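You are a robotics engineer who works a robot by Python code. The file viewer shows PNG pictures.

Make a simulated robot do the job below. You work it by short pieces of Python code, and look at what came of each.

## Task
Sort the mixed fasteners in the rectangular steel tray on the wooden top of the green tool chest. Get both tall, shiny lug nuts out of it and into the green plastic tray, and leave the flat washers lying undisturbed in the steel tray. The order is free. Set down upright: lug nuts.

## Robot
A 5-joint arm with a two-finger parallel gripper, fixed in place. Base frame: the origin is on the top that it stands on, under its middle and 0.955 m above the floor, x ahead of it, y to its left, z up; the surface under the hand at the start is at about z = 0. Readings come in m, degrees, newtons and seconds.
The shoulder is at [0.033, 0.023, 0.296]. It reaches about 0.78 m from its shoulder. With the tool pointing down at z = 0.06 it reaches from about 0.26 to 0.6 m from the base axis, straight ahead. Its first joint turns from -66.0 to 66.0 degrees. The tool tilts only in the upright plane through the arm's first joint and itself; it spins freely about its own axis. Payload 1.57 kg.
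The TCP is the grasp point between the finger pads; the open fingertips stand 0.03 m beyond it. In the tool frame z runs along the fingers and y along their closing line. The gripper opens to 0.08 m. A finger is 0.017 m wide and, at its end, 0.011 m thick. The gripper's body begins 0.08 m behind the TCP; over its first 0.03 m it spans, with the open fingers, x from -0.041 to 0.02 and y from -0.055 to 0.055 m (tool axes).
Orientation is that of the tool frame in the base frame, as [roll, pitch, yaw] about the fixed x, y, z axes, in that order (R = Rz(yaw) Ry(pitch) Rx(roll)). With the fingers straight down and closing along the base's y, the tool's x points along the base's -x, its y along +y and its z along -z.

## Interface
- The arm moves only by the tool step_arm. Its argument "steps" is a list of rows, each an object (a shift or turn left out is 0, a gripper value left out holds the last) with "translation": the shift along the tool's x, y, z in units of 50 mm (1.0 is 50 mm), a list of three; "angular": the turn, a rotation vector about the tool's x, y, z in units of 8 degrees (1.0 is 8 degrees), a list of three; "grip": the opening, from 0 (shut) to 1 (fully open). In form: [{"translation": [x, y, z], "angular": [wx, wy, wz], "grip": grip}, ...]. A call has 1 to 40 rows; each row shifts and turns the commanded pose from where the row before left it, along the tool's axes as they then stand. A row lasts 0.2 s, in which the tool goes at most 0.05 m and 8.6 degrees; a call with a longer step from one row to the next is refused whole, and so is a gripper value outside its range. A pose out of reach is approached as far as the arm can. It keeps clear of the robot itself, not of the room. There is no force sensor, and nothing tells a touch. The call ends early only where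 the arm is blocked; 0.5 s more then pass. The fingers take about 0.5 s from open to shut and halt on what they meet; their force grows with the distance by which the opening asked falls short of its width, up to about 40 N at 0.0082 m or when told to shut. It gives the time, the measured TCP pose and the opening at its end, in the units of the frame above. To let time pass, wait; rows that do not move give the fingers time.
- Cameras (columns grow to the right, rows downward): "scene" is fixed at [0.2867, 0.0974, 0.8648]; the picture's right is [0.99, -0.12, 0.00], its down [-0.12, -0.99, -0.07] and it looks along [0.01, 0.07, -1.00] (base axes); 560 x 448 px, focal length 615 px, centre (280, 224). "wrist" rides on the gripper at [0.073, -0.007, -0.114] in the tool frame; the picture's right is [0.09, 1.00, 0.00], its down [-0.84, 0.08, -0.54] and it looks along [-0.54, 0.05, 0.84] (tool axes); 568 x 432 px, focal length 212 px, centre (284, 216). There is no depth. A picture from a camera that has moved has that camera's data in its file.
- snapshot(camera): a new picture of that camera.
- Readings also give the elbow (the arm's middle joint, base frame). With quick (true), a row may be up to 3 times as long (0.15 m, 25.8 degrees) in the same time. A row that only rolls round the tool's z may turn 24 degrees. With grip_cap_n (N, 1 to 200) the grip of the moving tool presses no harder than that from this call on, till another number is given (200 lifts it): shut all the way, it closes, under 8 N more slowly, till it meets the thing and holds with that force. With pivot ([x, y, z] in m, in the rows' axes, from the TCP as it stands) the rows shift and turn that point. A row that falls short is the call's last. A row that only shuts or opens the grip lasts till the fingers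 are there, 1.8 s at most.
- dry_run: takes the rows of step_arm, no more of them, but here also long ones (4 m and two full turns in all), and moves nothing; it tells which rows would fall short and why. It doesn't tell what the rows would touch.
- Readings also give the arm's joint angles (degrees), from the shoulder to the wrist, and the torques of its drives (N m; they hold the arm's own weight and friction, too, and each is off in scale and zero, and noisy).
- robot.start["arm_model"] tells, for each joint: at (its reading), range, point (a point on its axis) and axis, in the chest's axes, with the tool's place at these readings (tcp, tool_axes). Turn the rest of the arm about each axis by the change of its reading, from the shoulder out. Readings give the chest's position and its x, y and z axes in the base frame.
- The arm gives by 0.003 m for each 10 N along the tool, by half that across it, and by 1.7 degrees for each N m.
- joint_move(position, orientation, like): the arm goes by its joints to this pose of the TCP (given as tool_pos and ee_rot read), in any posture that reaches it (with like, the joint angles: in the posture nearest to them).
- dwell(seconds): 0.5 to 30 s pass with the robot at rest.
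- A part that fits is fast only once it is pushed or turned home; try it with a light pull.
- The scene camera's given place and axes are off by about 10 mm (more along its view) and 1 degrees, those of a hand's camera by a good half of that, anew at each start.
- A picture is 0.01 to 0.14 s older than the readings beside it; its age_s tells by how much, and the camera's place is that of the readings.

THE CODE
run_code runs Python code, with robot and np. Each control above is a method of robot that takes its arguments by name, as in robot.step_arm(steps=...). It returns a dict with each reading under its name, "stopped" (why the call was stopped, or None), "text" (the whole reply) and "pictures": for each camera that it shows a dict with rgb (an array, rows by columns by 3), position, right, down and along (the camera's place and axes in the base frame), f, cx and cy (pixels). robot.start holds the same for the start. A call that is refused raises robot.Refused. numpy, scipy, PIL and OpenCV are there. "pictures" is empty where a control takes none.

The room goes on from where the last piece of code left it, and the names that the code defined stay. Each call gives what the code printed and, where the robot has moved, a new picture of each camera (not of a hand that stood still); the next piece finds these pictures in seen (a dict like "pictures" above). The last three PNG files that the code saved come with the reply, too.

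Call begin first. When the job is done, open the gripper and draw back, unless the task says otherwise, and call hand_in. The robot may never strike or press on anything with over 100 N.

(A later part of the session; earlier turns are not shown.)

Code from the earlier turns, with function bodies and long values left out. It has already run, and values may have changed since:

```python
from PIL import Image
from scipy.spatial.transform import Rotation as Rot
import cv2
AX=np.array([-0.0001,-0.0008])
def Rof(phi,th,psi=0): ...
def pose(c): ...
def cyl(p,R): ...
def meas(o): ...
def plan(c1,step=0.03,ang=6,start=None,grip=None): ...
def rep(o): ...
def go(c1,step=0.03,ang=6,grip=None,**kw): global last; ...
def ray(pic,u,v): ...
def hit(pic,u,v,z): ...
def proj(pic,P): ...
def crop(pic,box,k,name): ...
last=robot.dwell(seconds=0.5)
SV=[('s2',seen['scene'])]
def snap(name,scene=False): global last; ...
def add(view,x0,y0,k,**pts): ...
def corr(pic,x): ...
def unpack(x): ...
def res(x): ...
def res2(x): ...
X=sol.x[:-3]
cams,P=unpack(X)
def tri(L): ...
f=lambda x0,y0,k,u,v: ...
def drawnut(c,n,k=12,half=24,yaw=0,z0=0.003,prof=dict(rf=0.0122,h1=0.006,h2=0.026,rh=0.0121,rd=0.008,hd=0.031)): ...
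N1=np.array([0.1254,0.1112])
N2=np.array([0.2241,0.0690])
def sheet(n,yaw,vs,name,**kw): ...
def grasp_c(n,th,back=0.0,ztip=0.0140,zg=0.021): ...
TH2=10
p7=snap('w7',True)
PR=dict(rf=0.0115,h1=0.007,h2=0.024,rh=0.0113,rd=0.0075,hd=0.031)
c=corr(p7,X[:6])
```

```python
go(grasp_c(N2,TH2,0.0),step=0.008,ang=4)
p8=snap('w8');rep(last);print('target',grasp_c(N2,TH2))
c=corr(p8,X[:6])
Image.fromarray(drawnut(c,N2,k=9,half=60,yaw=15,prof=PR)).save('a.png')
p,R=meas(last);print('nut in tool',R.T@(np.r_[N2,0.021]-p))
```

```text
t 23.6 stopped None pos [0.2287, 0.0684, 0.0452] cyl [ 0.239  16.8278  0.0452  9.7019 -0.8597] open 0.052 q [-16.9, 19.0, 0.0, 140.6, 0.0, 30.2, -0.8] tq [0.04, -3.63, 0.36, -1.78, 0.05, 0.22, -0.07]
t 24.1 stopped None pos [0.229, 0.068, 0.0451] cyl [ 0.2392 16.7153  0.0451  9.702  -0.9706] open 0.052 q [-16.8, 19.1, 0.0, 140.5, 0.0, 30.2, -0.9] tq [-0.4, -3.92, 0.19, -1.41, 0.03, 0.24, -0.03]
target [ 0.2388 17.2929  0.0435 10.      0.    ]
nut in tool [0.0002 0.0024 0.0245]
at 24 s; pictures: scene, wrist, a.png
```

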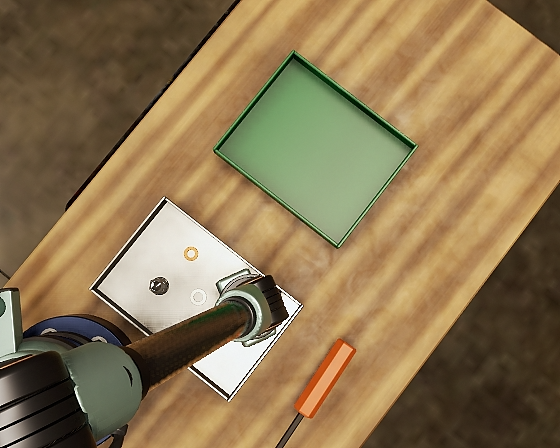

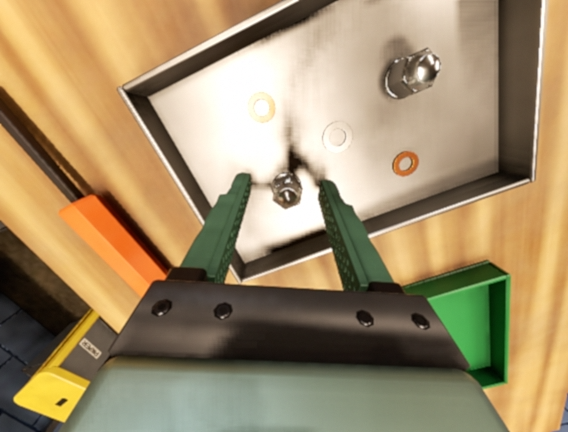

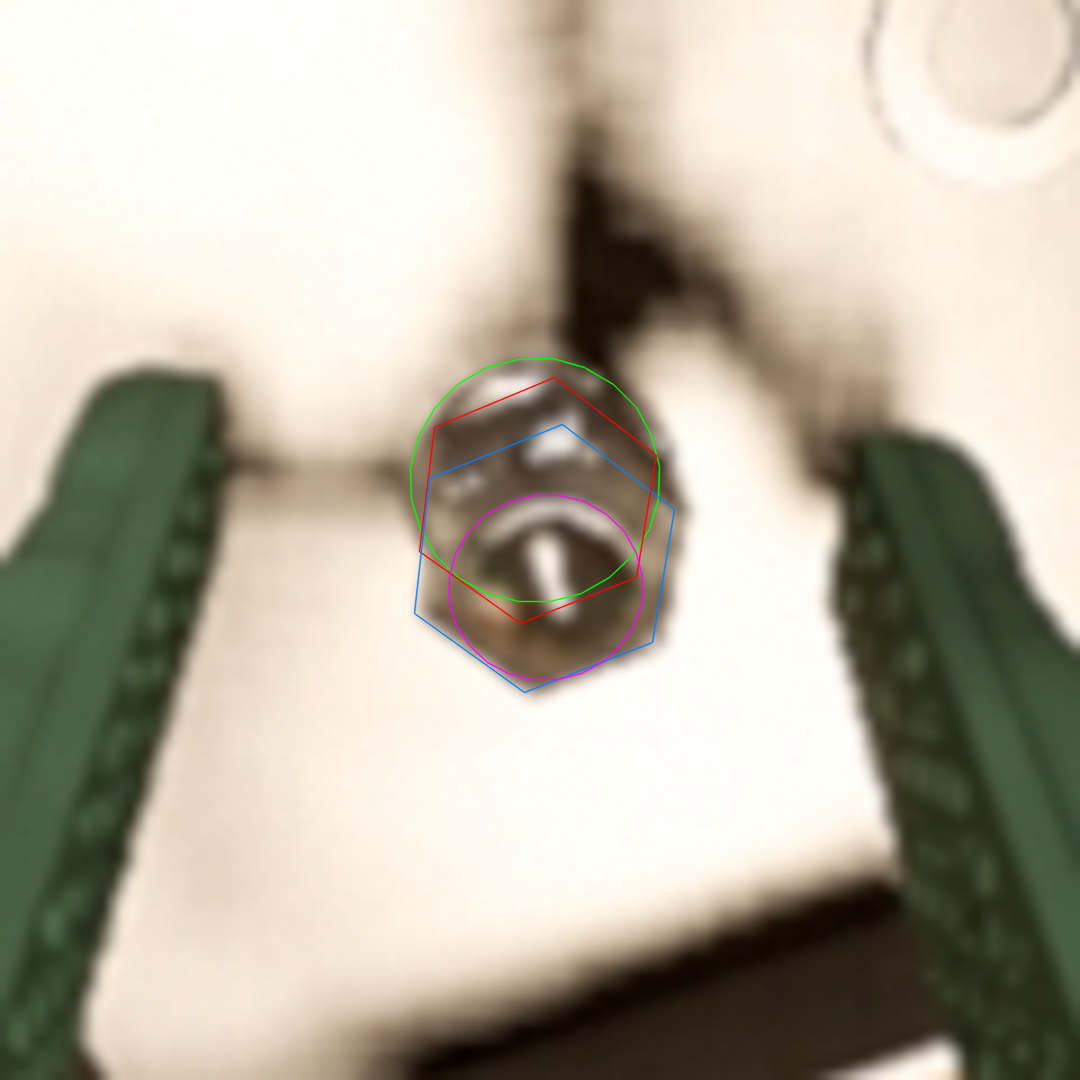

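```python
go(grasp_c(N2+[-0.0001,0.0003],TH2,0.0),step=0.008,ang=4)
p8=snap('w8');rep(last);print('target',grasp_c(N2,TH2));print(last['ee_rot'])
c=corr(p8,X[:6])
Image.fromarray(drawnut(c,N2,k=9,half=60,yaw=15,prof=PR)).save('a.png')
p,R=meas(last);print('nut in tool',R.T@(np.r_[N2,0.021]-p),R[:,1])
```

```text
t 24.6 stopped None pos [0.228, 0.0706, 0.0422] cyl [ 0.239  17.3812  0.0422  9.8009  0.2771] open 0.052 q [-17.6, 19.6, 0.0, 140.4, 0.0, 29.8, 0.5] tq [-0.39, -3.64, 0.22, -1.66, -0.02, 0.27, -0.03]
t 25.1 stopped None pos [0.2282, 0.0704, 0.0421] cyl [ 0.2391 17.3212  0.0421  9.8007  0.2179] open 0.052 q [-17.5, 19.6, 0.0, 140.4, 0.0, 29.8, 0.4] tq [-0.37, -4.18, 0.21, -1.36, 0.05, 0.18, -0.06]
target [ 0.2388 17.2929  0.0435 10.      0.    ]
[-179.8, -9.8, -162.9]
nut in tool [ 0.0007 -0.0001  0.0215] [-0.2946  0.9556 -0.0034]
at 25 s; pictures: scene, wrist, a.png
```

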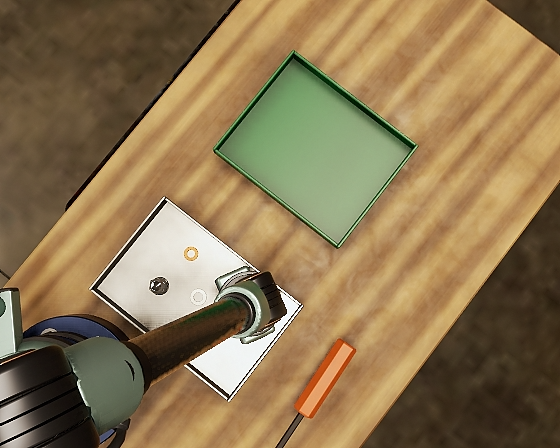

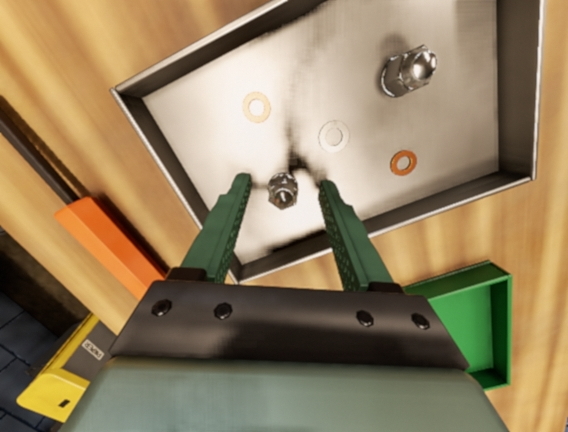

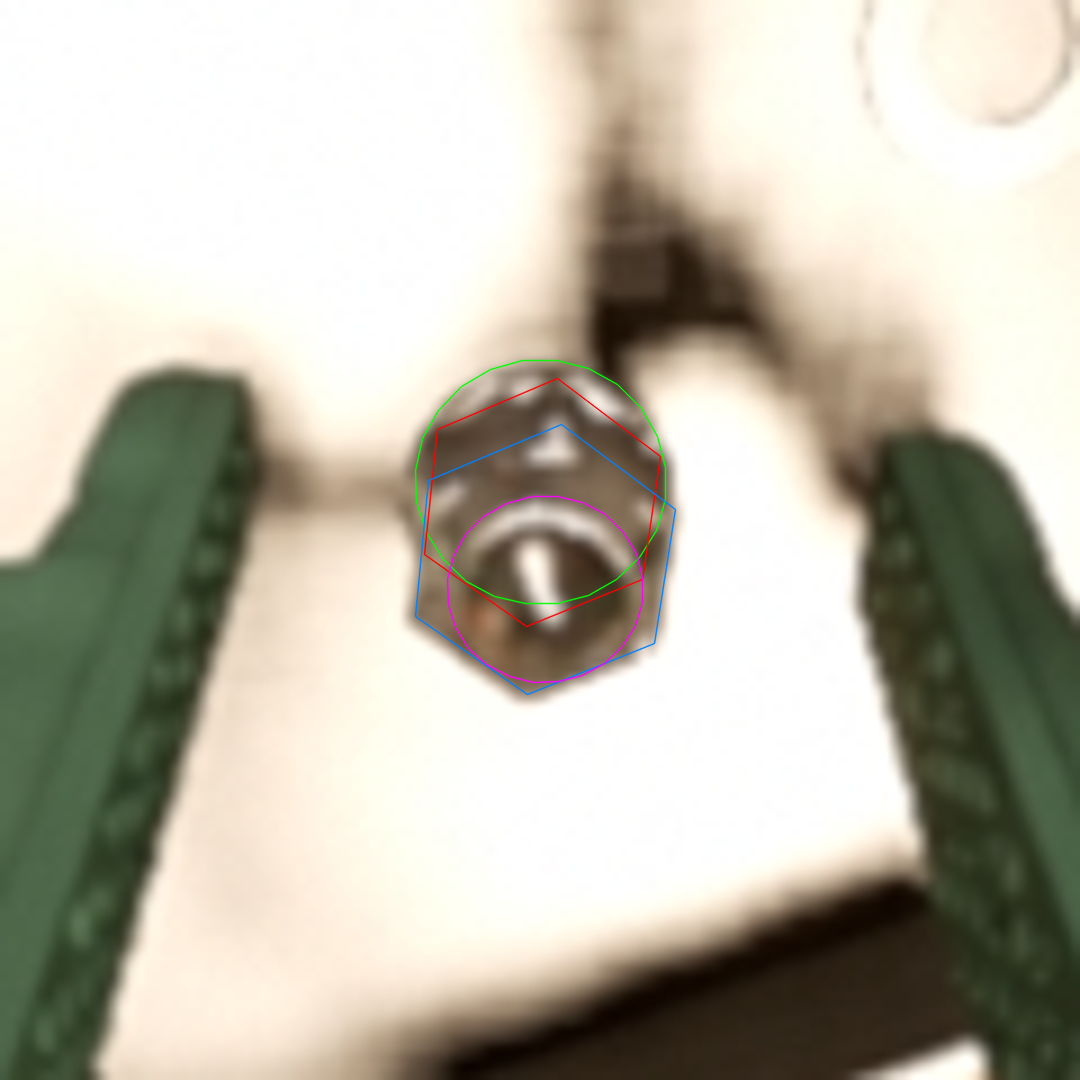

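```python
def grip(vals,**kw):
    global last
    last=robot.step_arm(steps=[{'grip':float(g)} for g in vals],**kw);rep(last);return last
grip([0.45,0.36,0.3,0.24,0.15,0.0],grip_cap_n=20)
p9=snap('w9');rep(last);G2=cyl(*meas(last))
crop(p9,(224,130,344,250),9,'a.png')
```

```text
t 27.3 stopped None pos [0.2282, 0.0705, 0.0421] cyl [ 0.2392 17.344   0.0421  9.8008  0.2405] open 0.0196 q [-17.5, 19.6, 0.0, 140.4, 0.0, 29.8, 0.4] tq [-0.55, -3.8, 0.17, -1.27, 0.07, 0.22, -0.07]
t 27.8 stopped None pos [0.2282, 0.0703, 0.0421] cyl [ 0.2391 17.2983  0.0421  9.8006  0.1954] open 0.0196 q [-17.5, 19.6, 0.0, 140.4, 0.0, 29.8, 0.4] tq [-0.61, -4.12, 0.46, -1.28, 0.05, 0.17, -0.05]
at 28 s; pictures: scene, wrist, a.png
```

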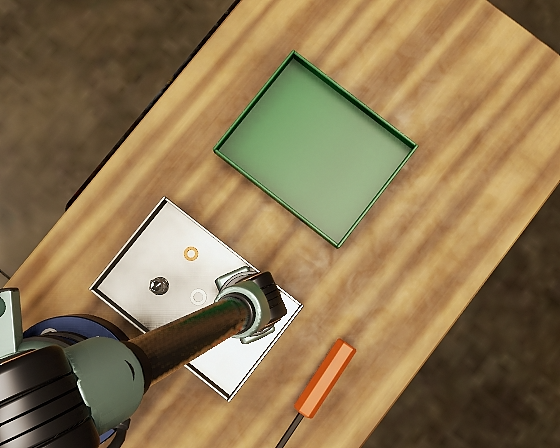

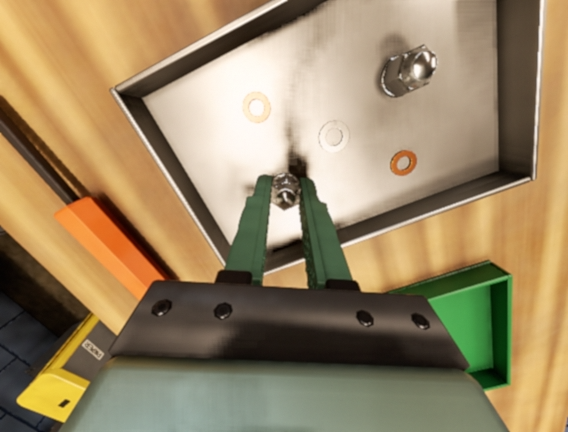

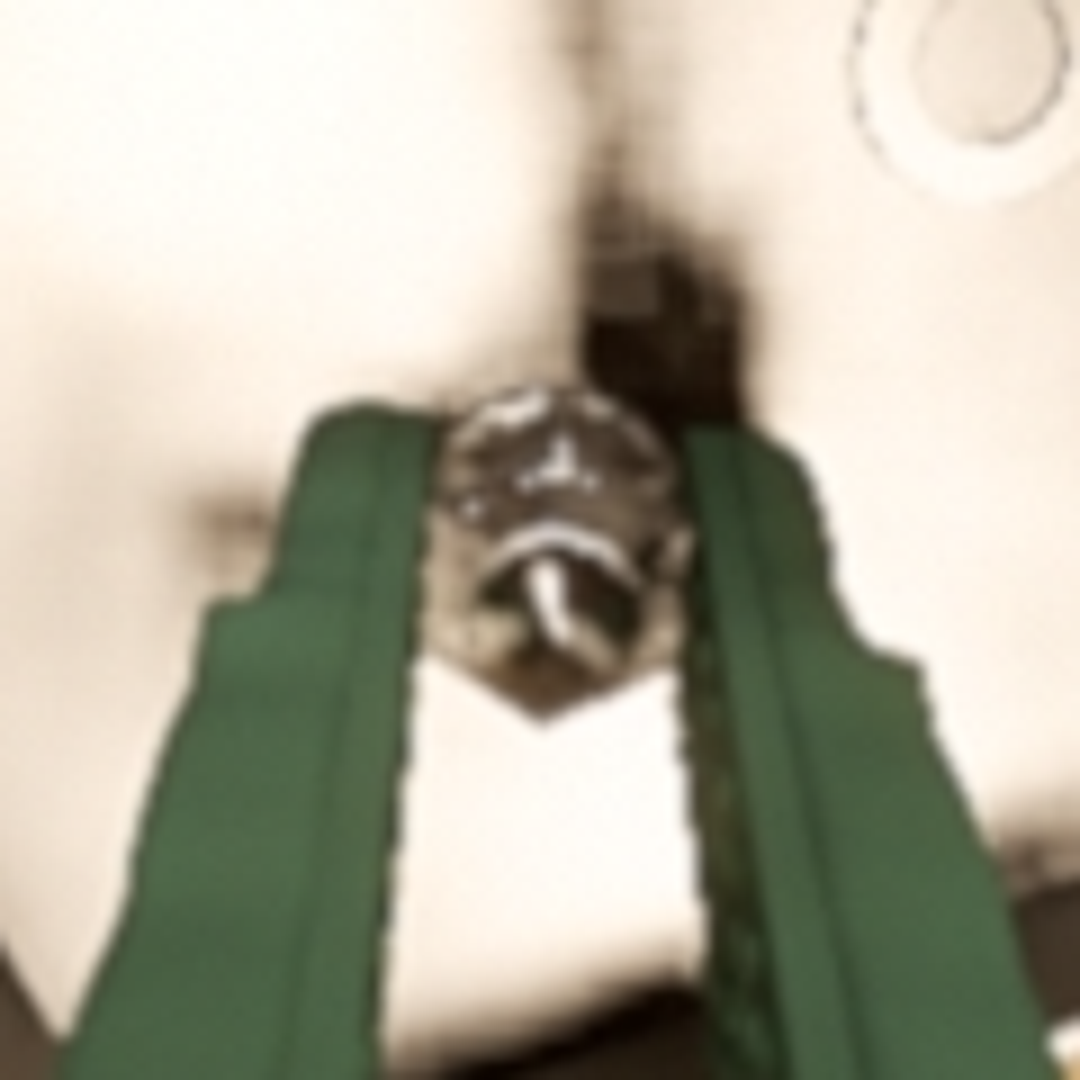

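```python
go([0.242,17.3,0.10,9.8,0.2],step=0.012)
p10=snap('w10');rep(last)
Image.fromarray(np.hstack([p9['rgb'][150:230,245:325],p10['rgb'][150:230,245:325]])).resize((1440,720),Image.BICUBIC).save('a.png')
```

```text
t 29.4 stopped None pos [0.2302, 0.0745, 0.0991] cyl [ 0.2423 18.1059  0.0991  9.902   0.9909] open 0.0196 q [-18.0, 5.6, 0.0, 140.5, 0.0, 43.7, 0.8] tq [-0.51, -2.94, 0.32, -2.19, 0.02, 0.13, -0.03]
t 29.9 stopped None pos [0.2304, 0.0745, 0.099] cyl [ 0.2425 18.0912  0.099   9.802   0.9768] open 0.0196 q [-18.0, 5.6, 0.0, 140.5, 0.0, 43.6, 0.8] tq [-0.64, -3.42, -0.07, -2.36, 0.03, 0.22, -0.04]
at 30 s; pictures: scene, wrist, a.png
```

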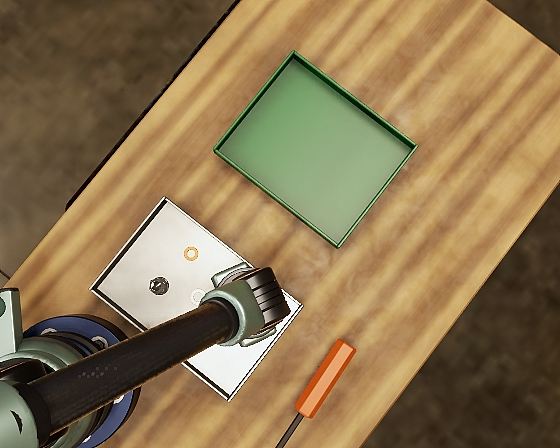

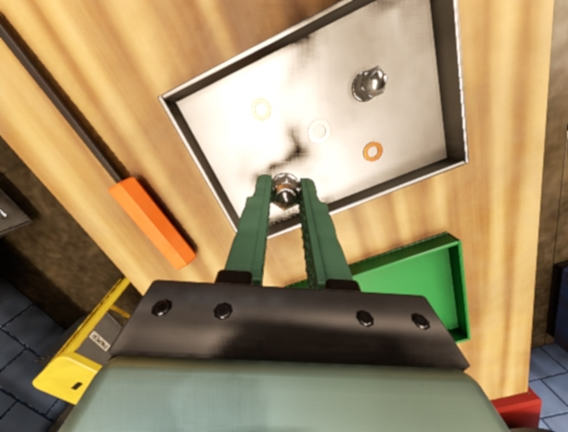

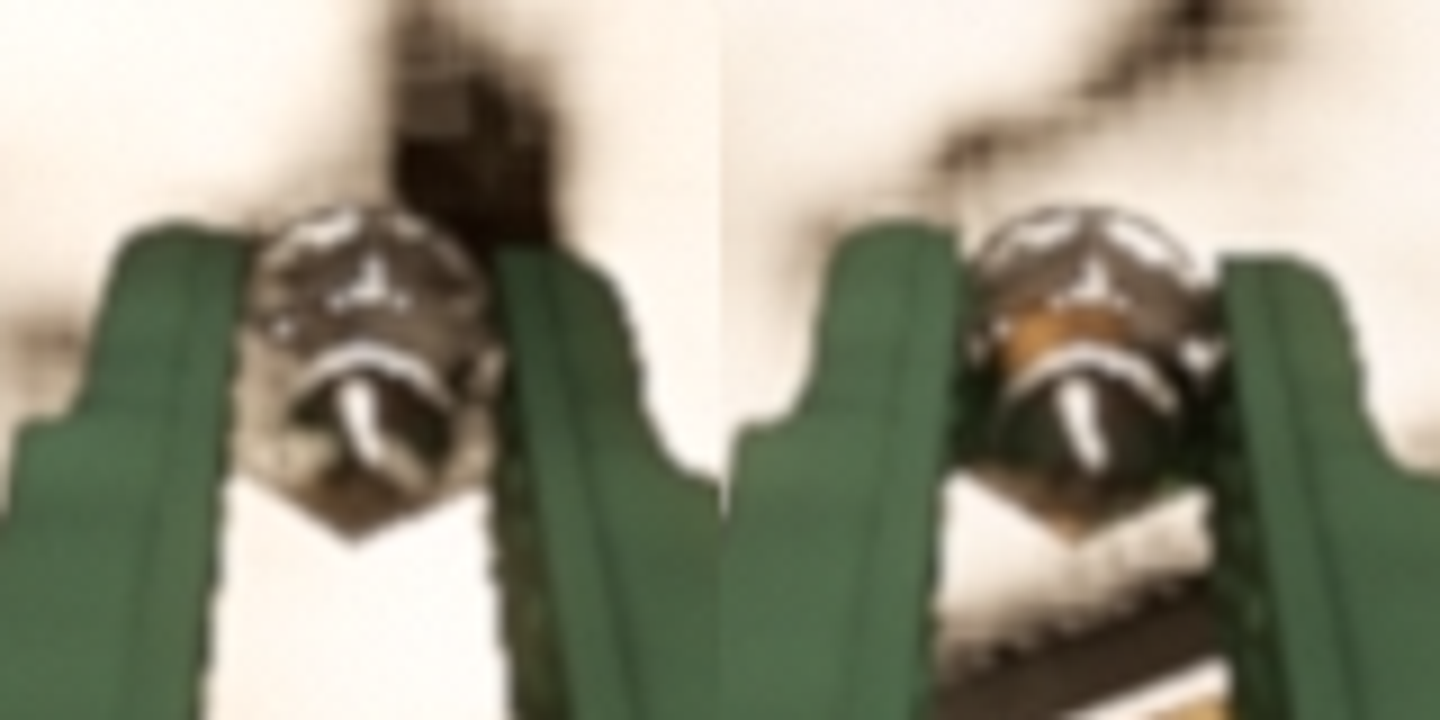

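```python
go([0.455,32.4,0.105,9.8,0.2],step=0.022)
CMD=None
def jm(c):
    global last,CMD
    p,R=pose(c)
    last=robot.joint_move(position=p.tolist(),orientation=Rot.from_matrix(R).as_euler('xyz',degrees=True).tolist(),like=last['joint angles']);CMD=np.array(c,float);rep(last)
def gc(c1,step=0.02,ang=5,grip=None,**kw):
    global last,CMD
    rows=plan(c1,step,ang,start=pose(CMD),grip=grip)
    last=robot.step_arm(steps=rows,**kw);CMD=np.array(c1,float);rep(last);return last
jm([0.457,32.4,0.10,9.8,0.2])
p11=snap('w11',True);rep(last)
gc([0.457,32.4,0.056,9.8,0.2],step=0.01)
p12=snap('w12');rep(last)
Image.fromarray(np.hstack([p10['rgb'][150:230,245:325],p12['rgb'][150:230,245:325]])).resize((1440,720),Image.BICUBIC).save('a.png')
```

```text
t 32.7 stopped None pos [0.3822, 0.2413, 0.1051] cyl [ 0.4525 32.3449  0.1051 10.1    -0.0542] open 0.0196 q [-32.3, 41.9, 0.0, 83.4, 0.0, 64.8, 0.0] tq [-0.23, -7.79, 0.24, -3.22, 0.05, 0.3, 0.0]
t 33.4 stopped None pos [0.3863, 0.2436, 0.0999] cyl [ 0.4572 32.3136  0.0999  9.4999  0.2106] open 0.0196 q [-32.3, 42.7, 0.0, 83.1, 0.0, 63.8, 0.1] tq [-0.63, -8.62, 0.31, -3.12, 0.07, 0.23, -0.05]
t 33.9 stopped None pos [0.3855, 0.2437, 0.099] cyl [ 0.4566 32.3778  0.099   9.9003  0.1752] open 0.0196 q [-32.3, 43.0, 0.0, 82.7, 0.0, 64.1, 0.1] tq [-0.43, -8.36, 0.32, -2.8, 0.02, 0.22, -0.03]
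t 35.3 stopped None pos [0.3852, 0.2437, 0.0551] cyl [ 0.4563 32.398   0.0551  9.9003  0.1951] open 0.0196 q [-32.5, 48.7, 0.0, 82.3, 0.0, 58.8, 0.3] tq [-0.18, -8.54, 0.1, -2.99, 0.03, 0.21, -0.09]
t 35.8 stopped None pos [0.3853, 0.2436, 0.0554] cyl [ 0.4564 32.3807  0.0554  9.9003  0.178 ] open 0.0196 q [-32.5, 48.7, 0.0, 82.3, 0.0, 58.8, 0.2] tq [-0.54, -8.85, 0.44, -3.01, 0.02, 0.24, -0.02]
at 36 s; pictures: scene, wrist, a.png
```

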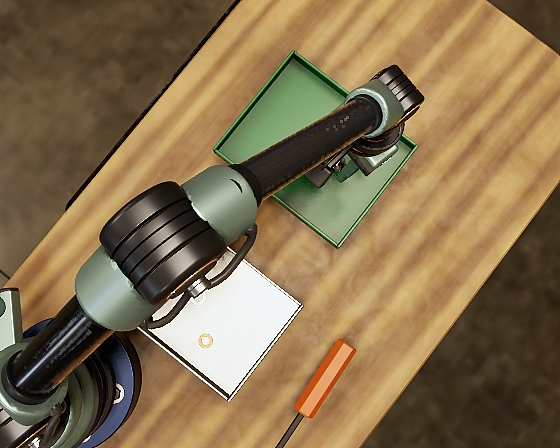

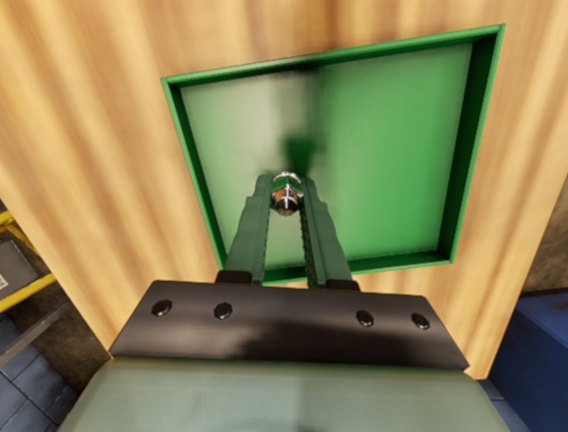

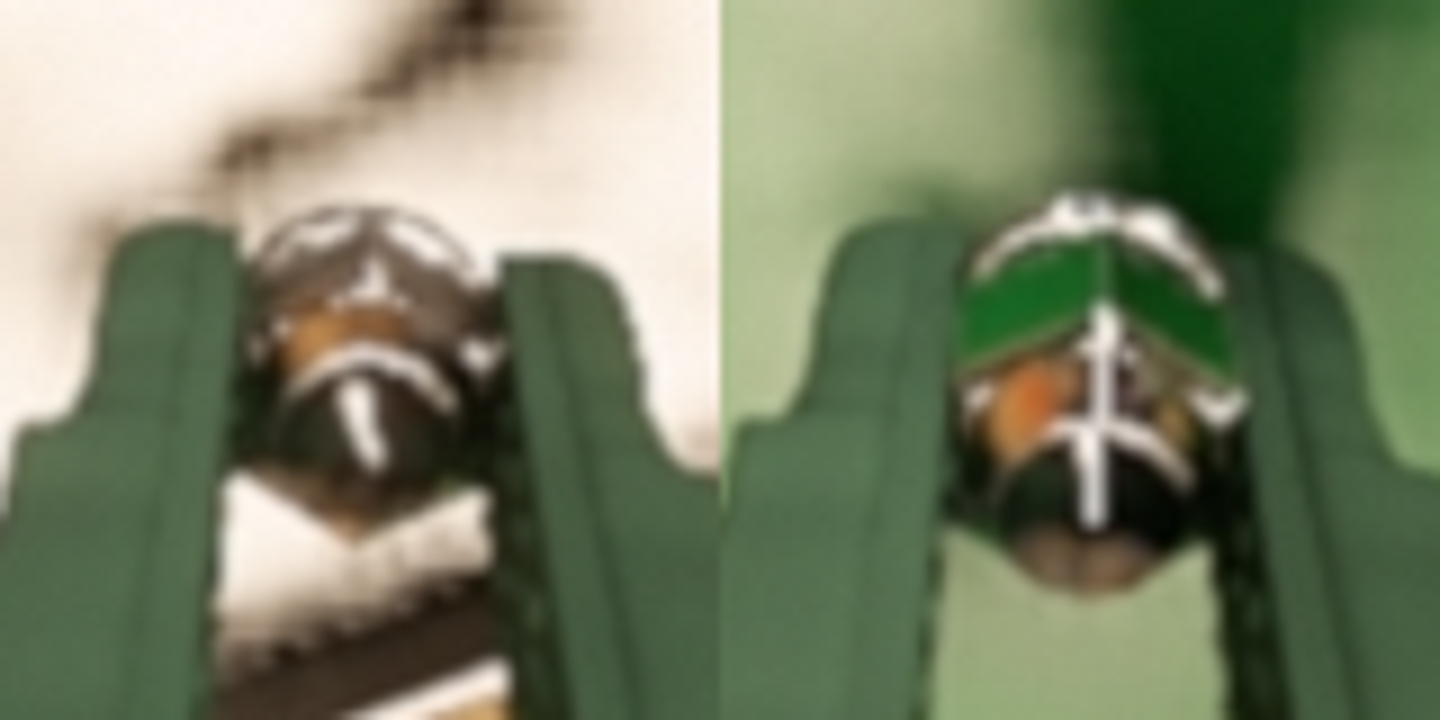

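```python
Image.fromarray(np.hstack([p['rgb'][160:225,258:314] for p in(p10,p11,p12)])).resize((56*3*10,650),Image.BICUBIC).save('a.png')
crop(SV[-1][1],(300,110,420,210),9,'b.png')
crop(seen['scene'],(300,110,420,210),9,'c.png')
```

```text
at 36 s; pictures: a.png, b.png, c.png
```

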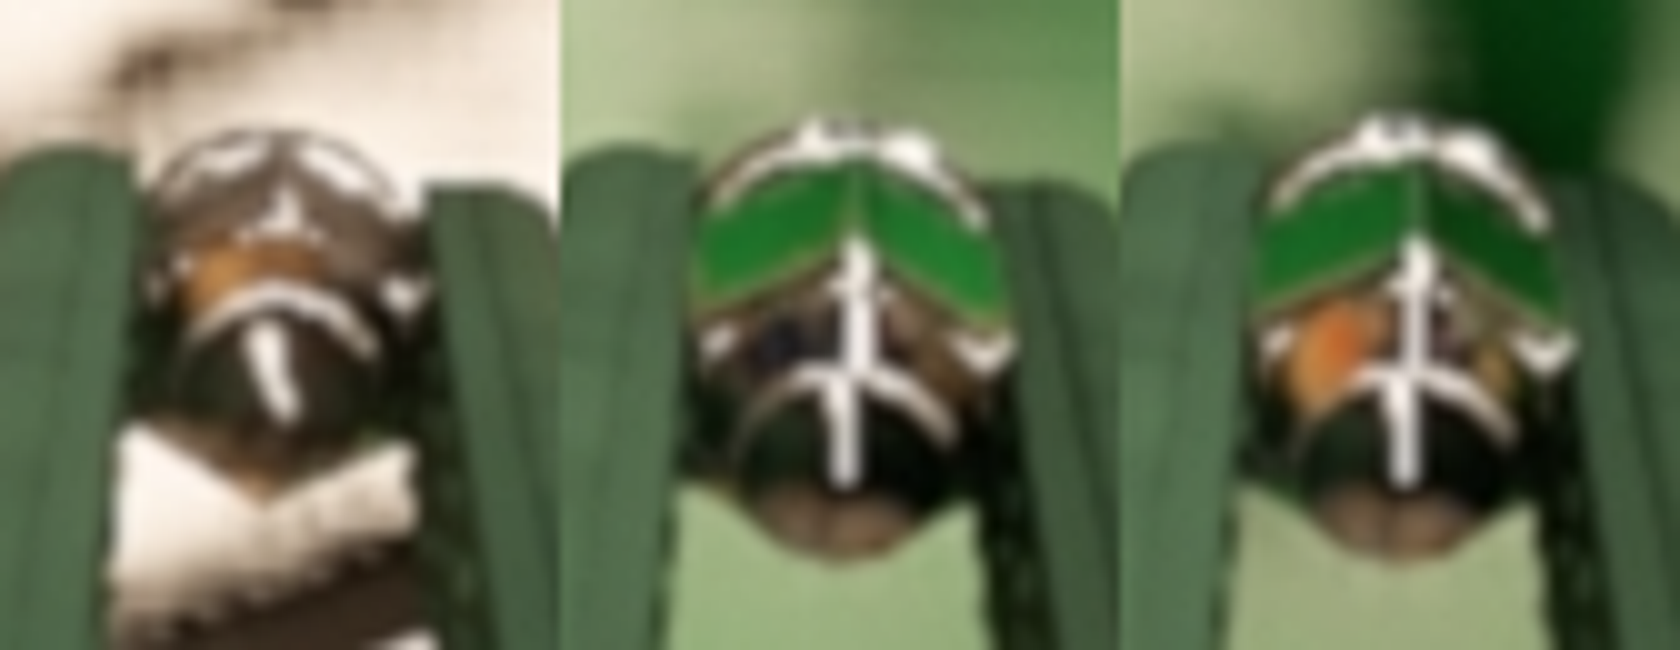

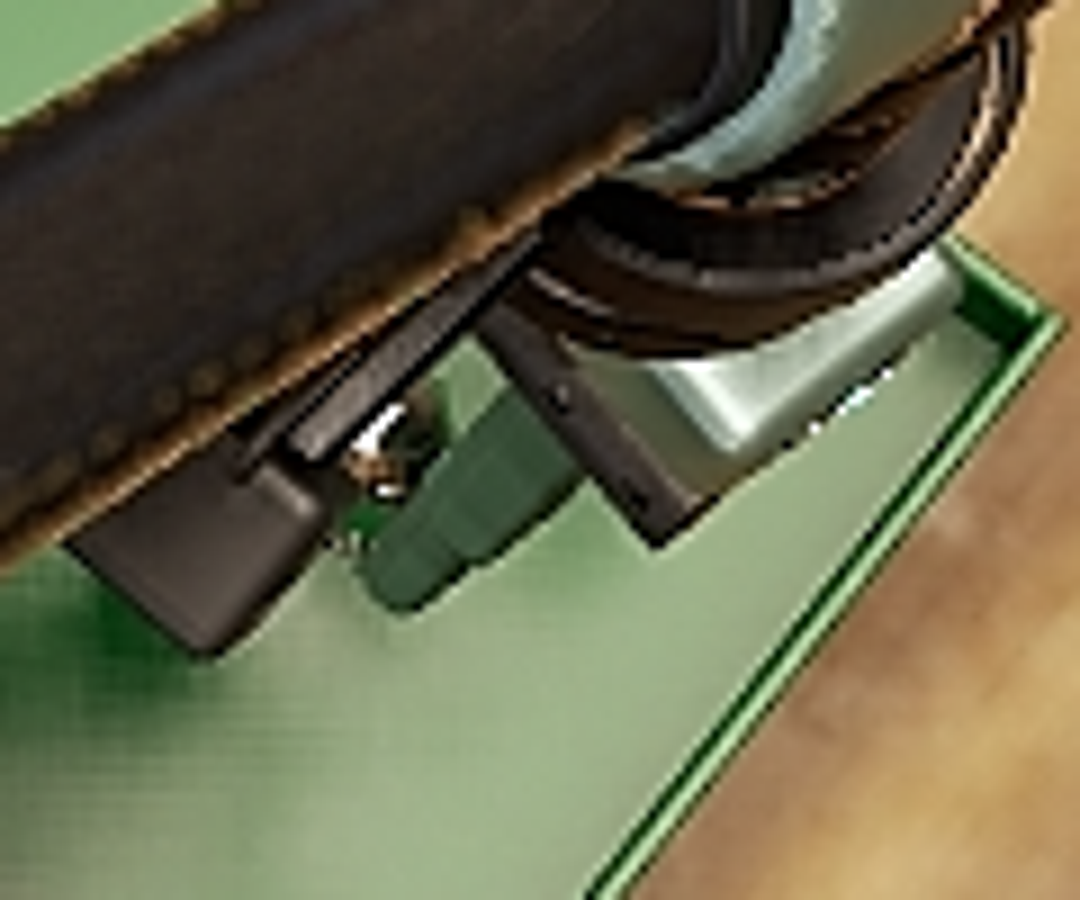

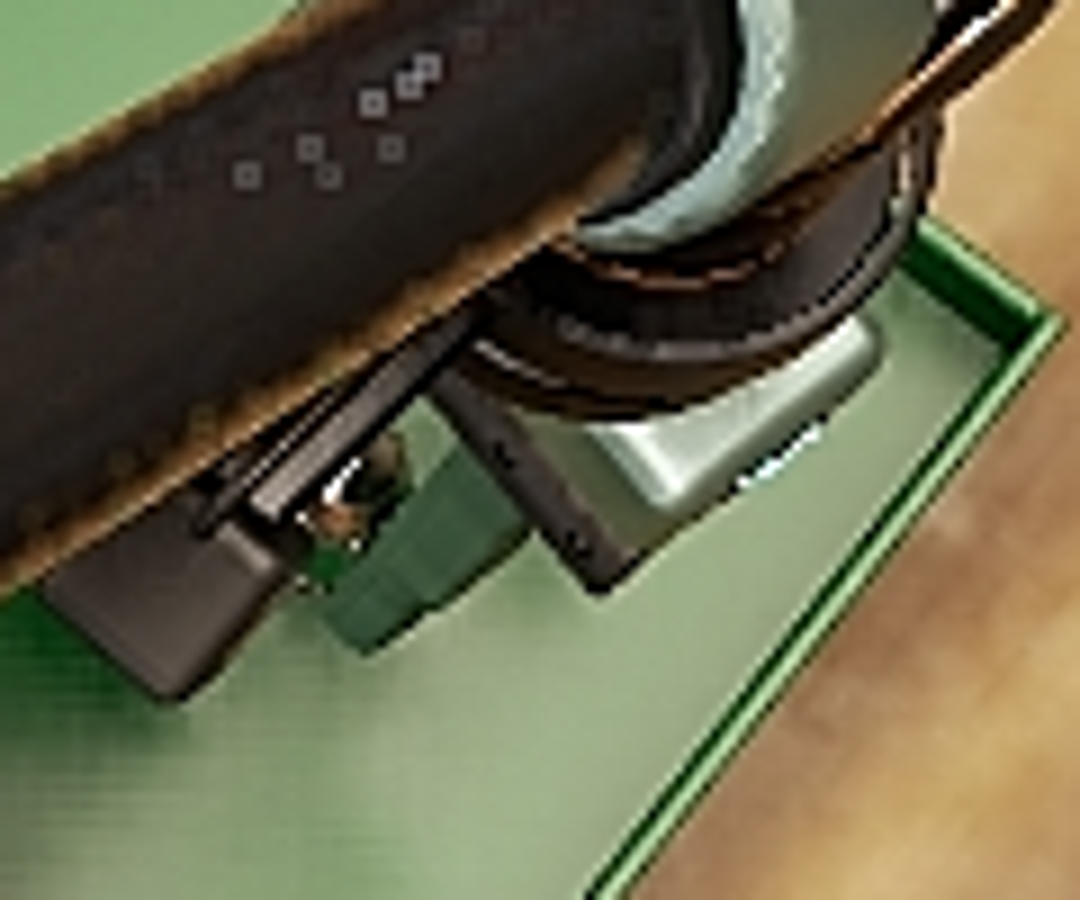

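```python
pT,RT=p9['tool'];cT=corr(p9,X[:6])
CT=dict(cT);CT['position']=RT.T@(cT['position']-pT)
for k in('right','down','along'): CT[k]=RT.T@cT[k]
def nutpts(x,z,tilt,y=0,yaw=0):
    # origin: hex middle; tilt: nut axis (up) from -z tool towards +x tool
    t=np.radians(tilt);up=np.array([np.sin(t),0,-np.cos(t)]);ex=np.array([np.cos(t),0,np.sin(t)]);ey=np.array([0,1.,0]);o=np.array([x,y,z])
    return lambda r,a,h:o+up*h+r*(np.cos(np.radians(a+yaw))*ex+np.sin(np.radians(a+yaw))*ey)
def drawhand(pic,par,k=14,box=(258,160,314,225)):
    im=np.array(Image.fromarray(pic['rgb']).crop(box).resize(((box[2]-box[0])*k,(box[3]-box[1])*k),Image.BICUBIC))
    F=nutpts(*par)
    for r,h,N,col in[(0.0115,-0.0105,24,(0,255,255)),(0.0113,-0.0085,6,(255,0,0)),(0.0113,0.0085,6,(0,128,255)),(0.0075,0.0155,24,(255,0,255))]:
        pts=[(proj(CT,F(r,a,h))-box[:2])*k for a in np.arange(N)*360/N]
        cv2.polylines(im,[np.int32(pts)],True,col,1,cv2.LINE_AA)
    return im
n0=RT.T@(np.r_[N2,0.0185]-pT);print(n0)
Image.fromarray(np.hstack([drawhand(p10,(n0[0],n0[2],9.8,0.001)),drawhand(p11,(n0[0],n0[2],9.8,0.001))])).save('a.png')
Image.fromarray(np.hstack([drawhand(p11,(n0[0]+0.003,n0[2]-0.015,9.8,0.001)),drawhand(p11,(n0[0]-0.002,n0[2],-5,0.001))])).save('b.png')
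```

```text
[0.0002 0.     0.024 ]
at 36 s; pictures: a.png, b.png
```

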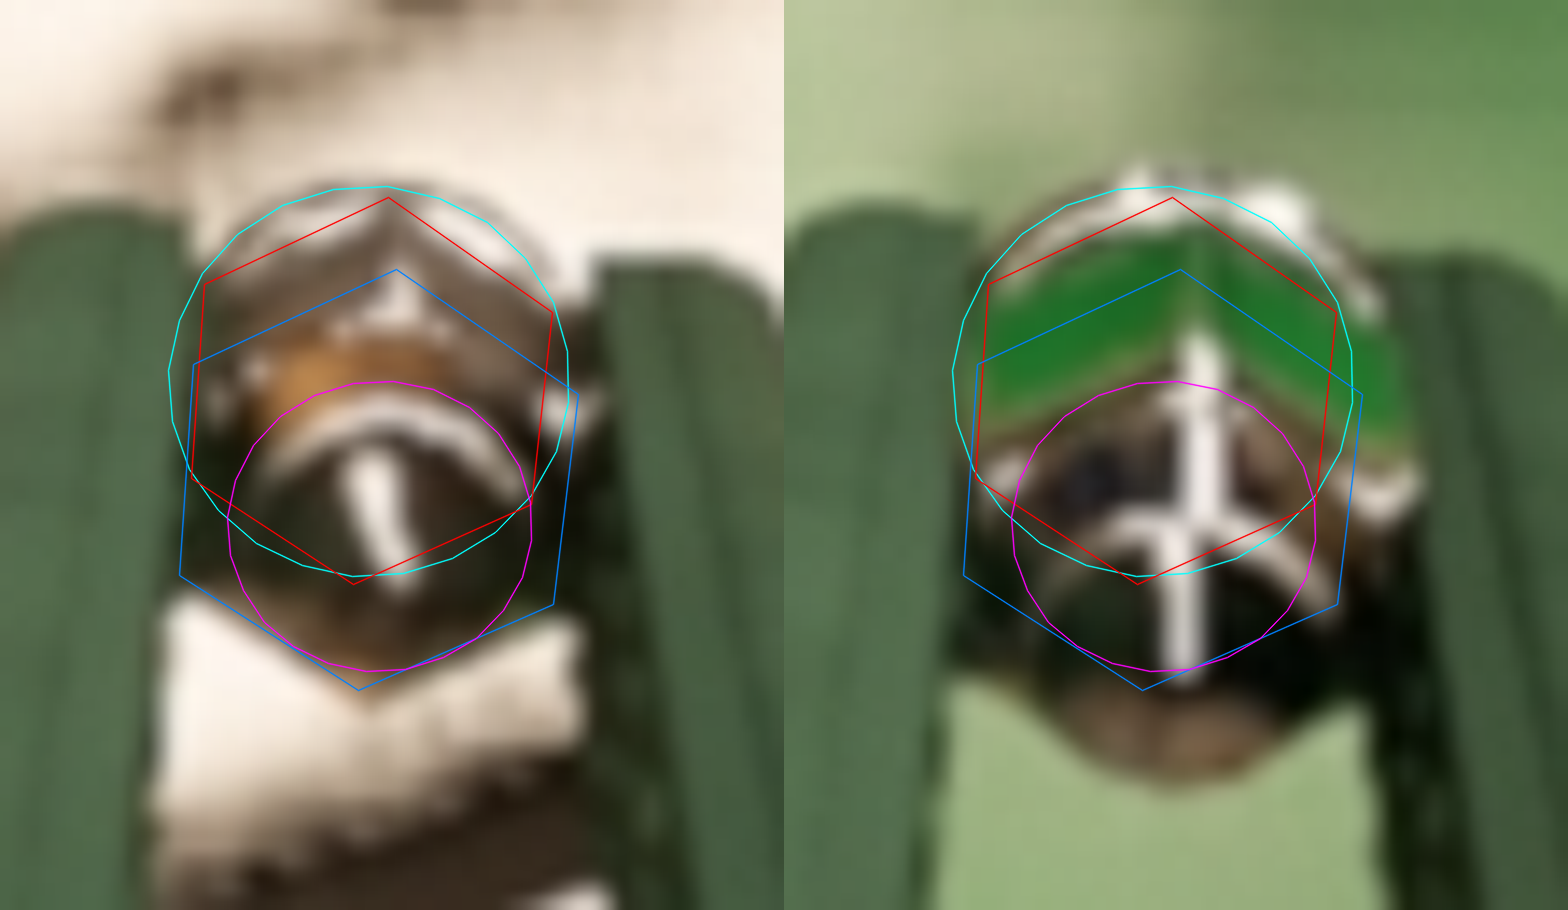

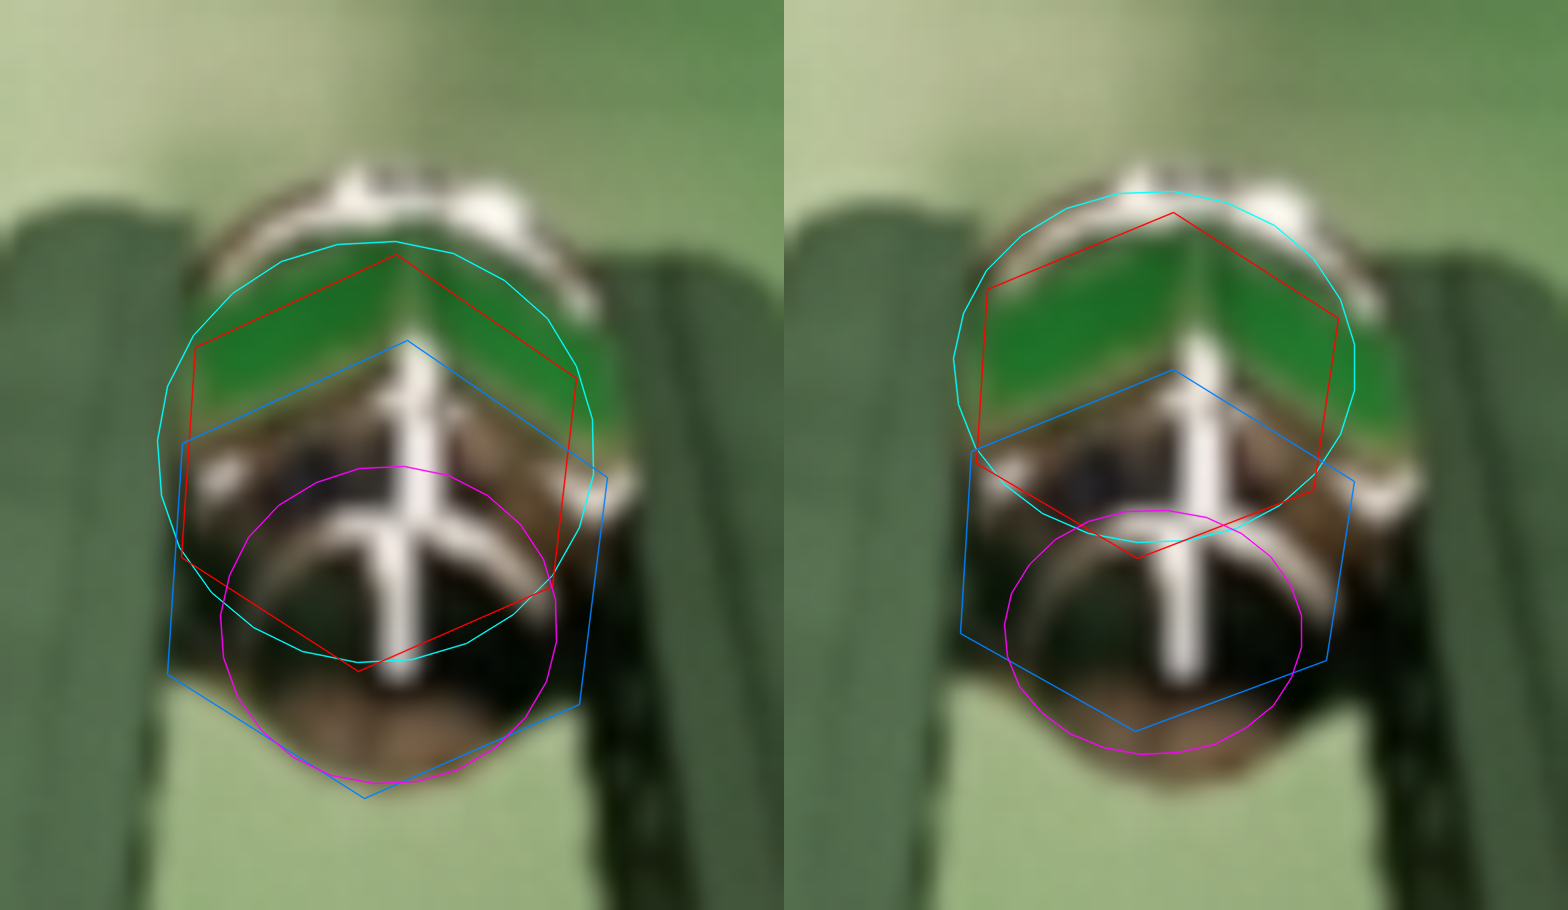

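```python
gc([0.457,32.4,0.09,9.8,0.2],step=0.01)
print(robot.dry_run(steps=plan([0.46,34,0.10,-55,0],0.02,4,start=pose(CMD)))['text'])
gc([0.46,34,0.10,-55,0],ang=4)
p13=snap('w13',True);rep(last)
s13=corr(SV[-1][1],X[6:12]);u=proj(s13,meas(last)[0]);print(u)
b=(int(u[0])-40,int(u[1])-50,int(u[0])+50,int(u[1])+40)
crop(s13,b,12,'a.png')
Image.fromarray(np.hstack([p['rgb'][160:225,258:314] for p in(p10,p12,p13)])).resize((56*3*10,650),Image.BICUBIC).save('b.png')
```

```text
t 37.1 stopped None pos [0.3865, 0.2443, 0.0907] cyl [ 0.4577 32.3742  0.0907  9.7     0.1717] open 0.0196 q [-32.4, 44.2, 0.0, 82.6, 0.0, 63.0, 0.2] tq [-0.34, -7.78, 0.21, -3.16, 0.02, 0.33, 0.02]
every row is in reach
t 40.7 stopped None pos [0.3799, 0.2573, 0.0993] cyl [  0.4594  34.1848   0.0993 -54.8005   0.2794] open 0.0196 q [-34.1, 28.7, 0.0, 136.8, 0.0, -40.3, 0.2] tq [-1.14, -5.96, 0.3, -2.07, 0.0, -0.72, 0.0]
t 41.2 stopped None pos [0.3799, 0.2575, 0.0994] cyl [  0.4595  34.2054   0.0994 -54.7005   0.292 ] open 0.0196 q [-34.1, 28.6, 0.0, 136.7, 0.0, -40.1, 0.2] tq [-0.48, -6.29, 0.31, -2.06, 0.03, -0.7, -0.07]
[337.9124 144.4268]
at 41 s; pictures: scene, wrist, a.png, b.png
```

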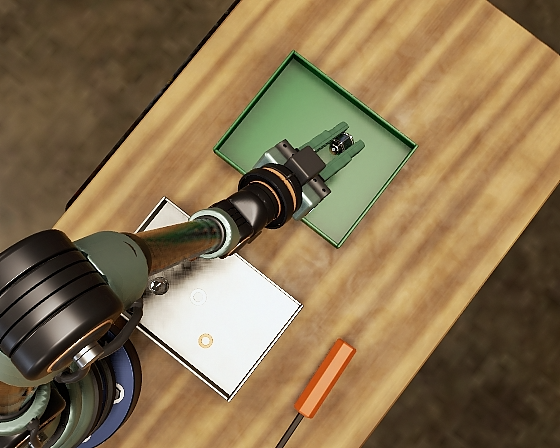

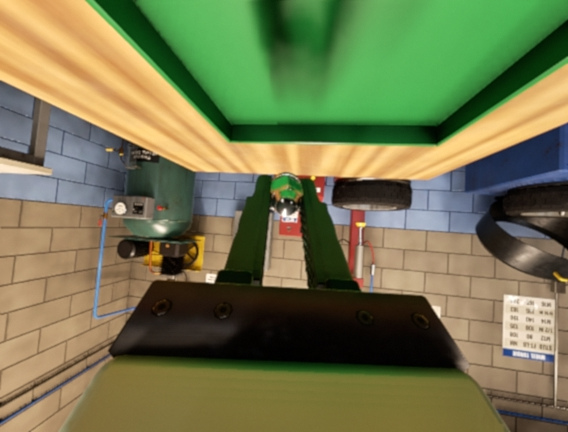

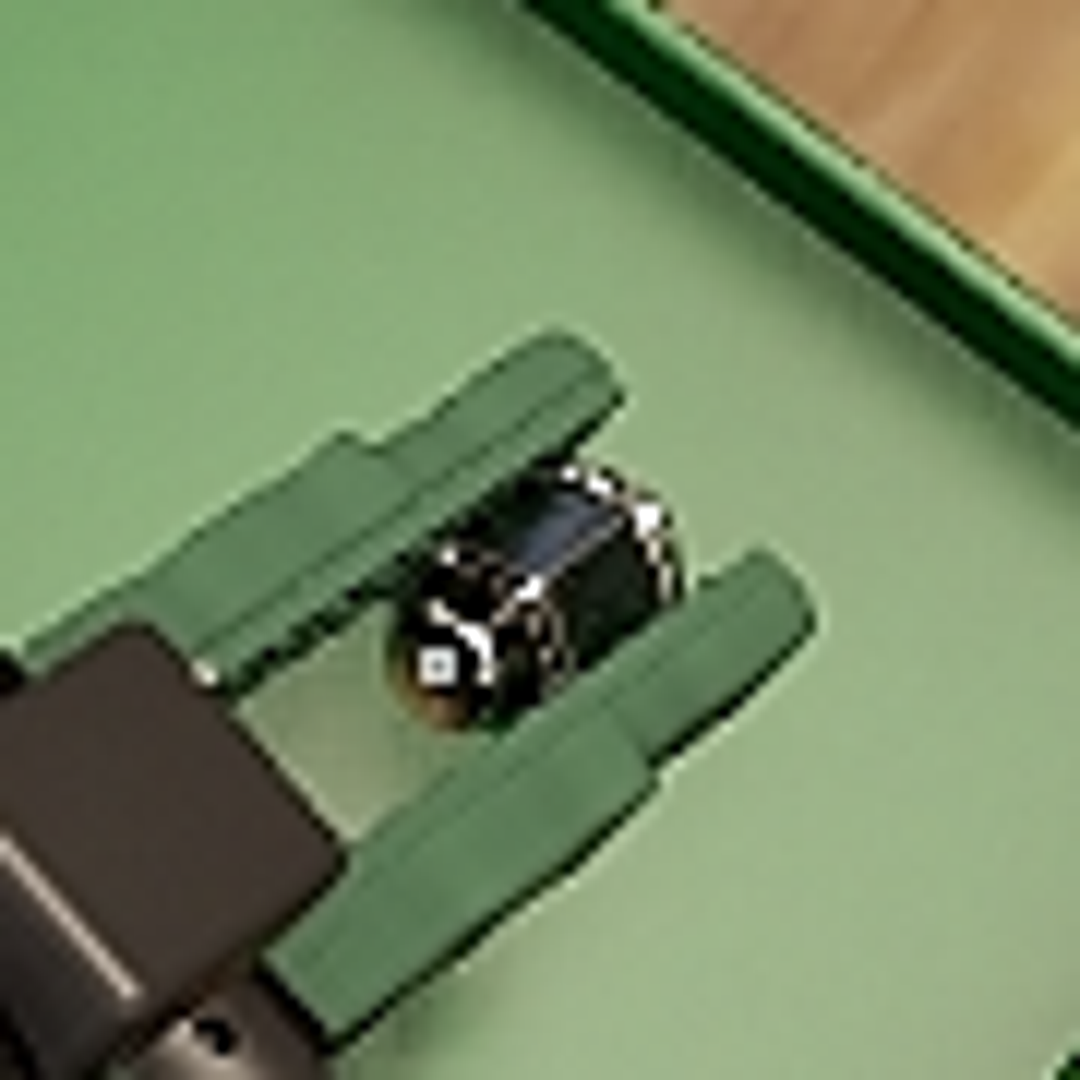

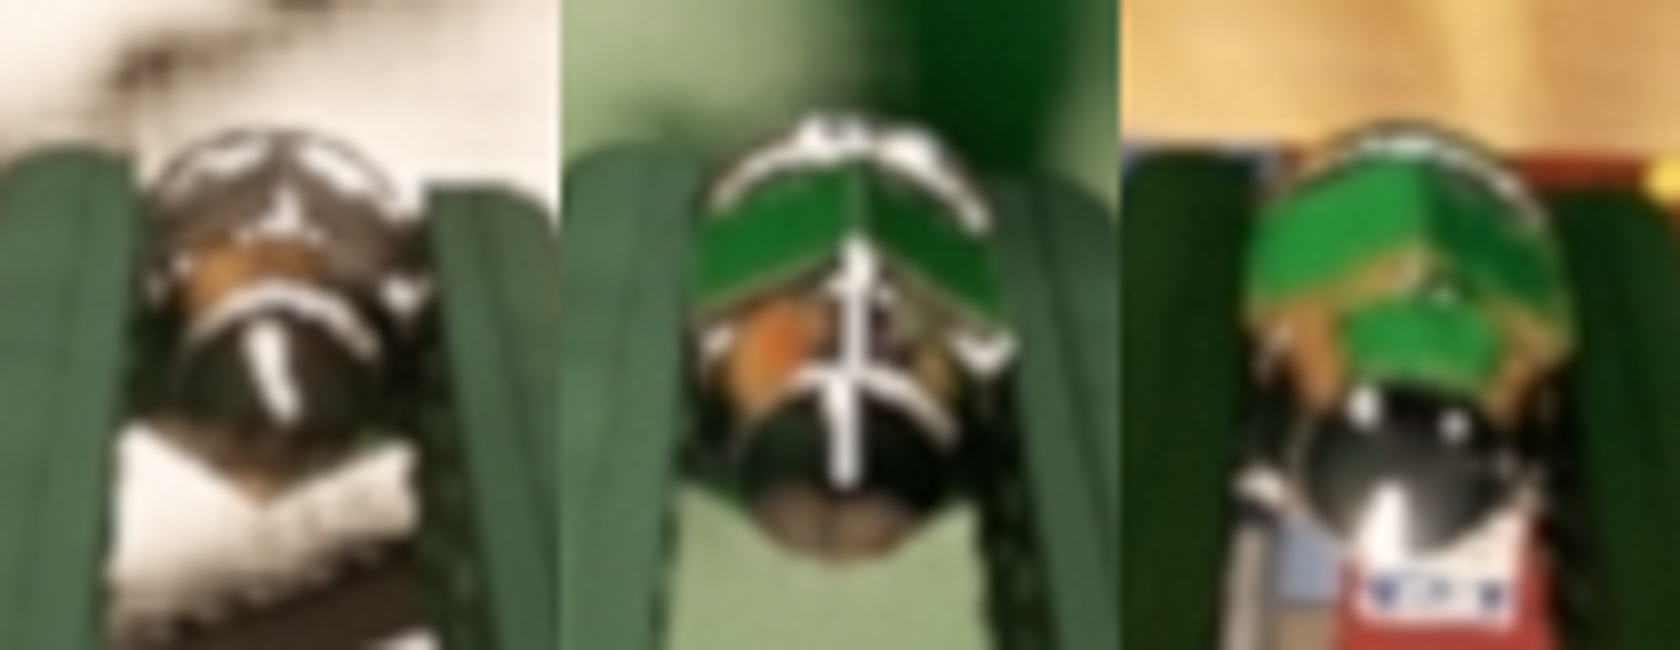

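```python
def intool(c,tool):
    p,R=tool;q=dict(c);q['position']=R.T@(c['position']-p)
    for k in('right','down','along'): q[k]=R.T@c[k]
    return q
def drawc(C,par,k=12,half=32,ctr=(0,0,0.012),box=None):
    u=proj(C,ctr);box=box or (int(u[0])-half,int(u[1])-half,int(u[0])+half,int(u[1])+half)
    im=np.array(Image.fromarray(C['rgb']).crop(box).resize(((box[2]-box[0])*k,(box[3]-box[1])*k),Image.BICUBIC))
    F=nutpts(*par)
    def pl(pts,col,cl=True): cv2.polylines(im,[np.int32([(proj(C,p)-box[:2])*k for p in pts])],cl,col,1,cv2.LINE_AA)
    for r,h,N,col in[(0.0115,-0.0105,24,(0,255,255)),(0.0113,-0.0085,6,(255,0,0)),(0.0113,0.0085,6,(0,128,255)),(0.0075,0.0155,24,(255,0,255))]:
        pl([F(r,a,h) for a in np.arange(N)*360/N],col)
    pl([F(0,0,-0.0155),F(0,0,0.022)],(255,255,255),False)
    for s in(-1,1): pl([(0.0077,s*0.0106,0.03),(-0.0077,s*0.0106,0.03),(-0.0077,s*0.0106,0.0),(0.0077,s*0.0106,0.0)],(255,255,0))
    return im
C13=intool(s13,SV[-1][1]['tool'])
gc([0.46,34,0.13,-65,-80],ang=5)
p14=snap('w14',True);rep(last)
C14=intool(corr(SV[-1][1],X[6:12]),SV[-1][1]['tool'])
par=(0.0045,0.008,2,0.001)
Image.fromarray(np.hstack([drawc(C13,par),drawc(C14,par)])).save('a.png')
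Image.fromarray(np.hstack([drawhand(p12,par),drawhand(p14,par)])).save('b.png')
print(C13['position'],C14['position'])
```

```text
t 45.1 stopped None pos [0.3812, 0.257, 0.1302] cyl [  0.4603  34.0629   0.1302 -64.836  -80.0064] open 0.0196 q [-34.0, 27.8, 0.0, 140.7, 0.0, -53.4, -80.1] tq [-0.86, -6.0, 0.2, -1.96, 0.05, -0.77, -0.09]
t 45.6 stopped None pos [0.3813, 0.2571, 0.1306] cyl [  0.4604  34.0663   0.1306 -64.8359 -79.9625] open 0.0196 q [-34.0, 27.7, 0.0, 140.7, 0.0, -53.2, -80.0] tq [-0.39, -5.59, 0.3, -2.03, 0.03, -0.87, -0.03]
[-0.5212 -0.0768 -0.5661] [-0.0239 -0.5886 -0.453 ]
at 46 s; pictures: scene, wrist, a.png, b.png
```

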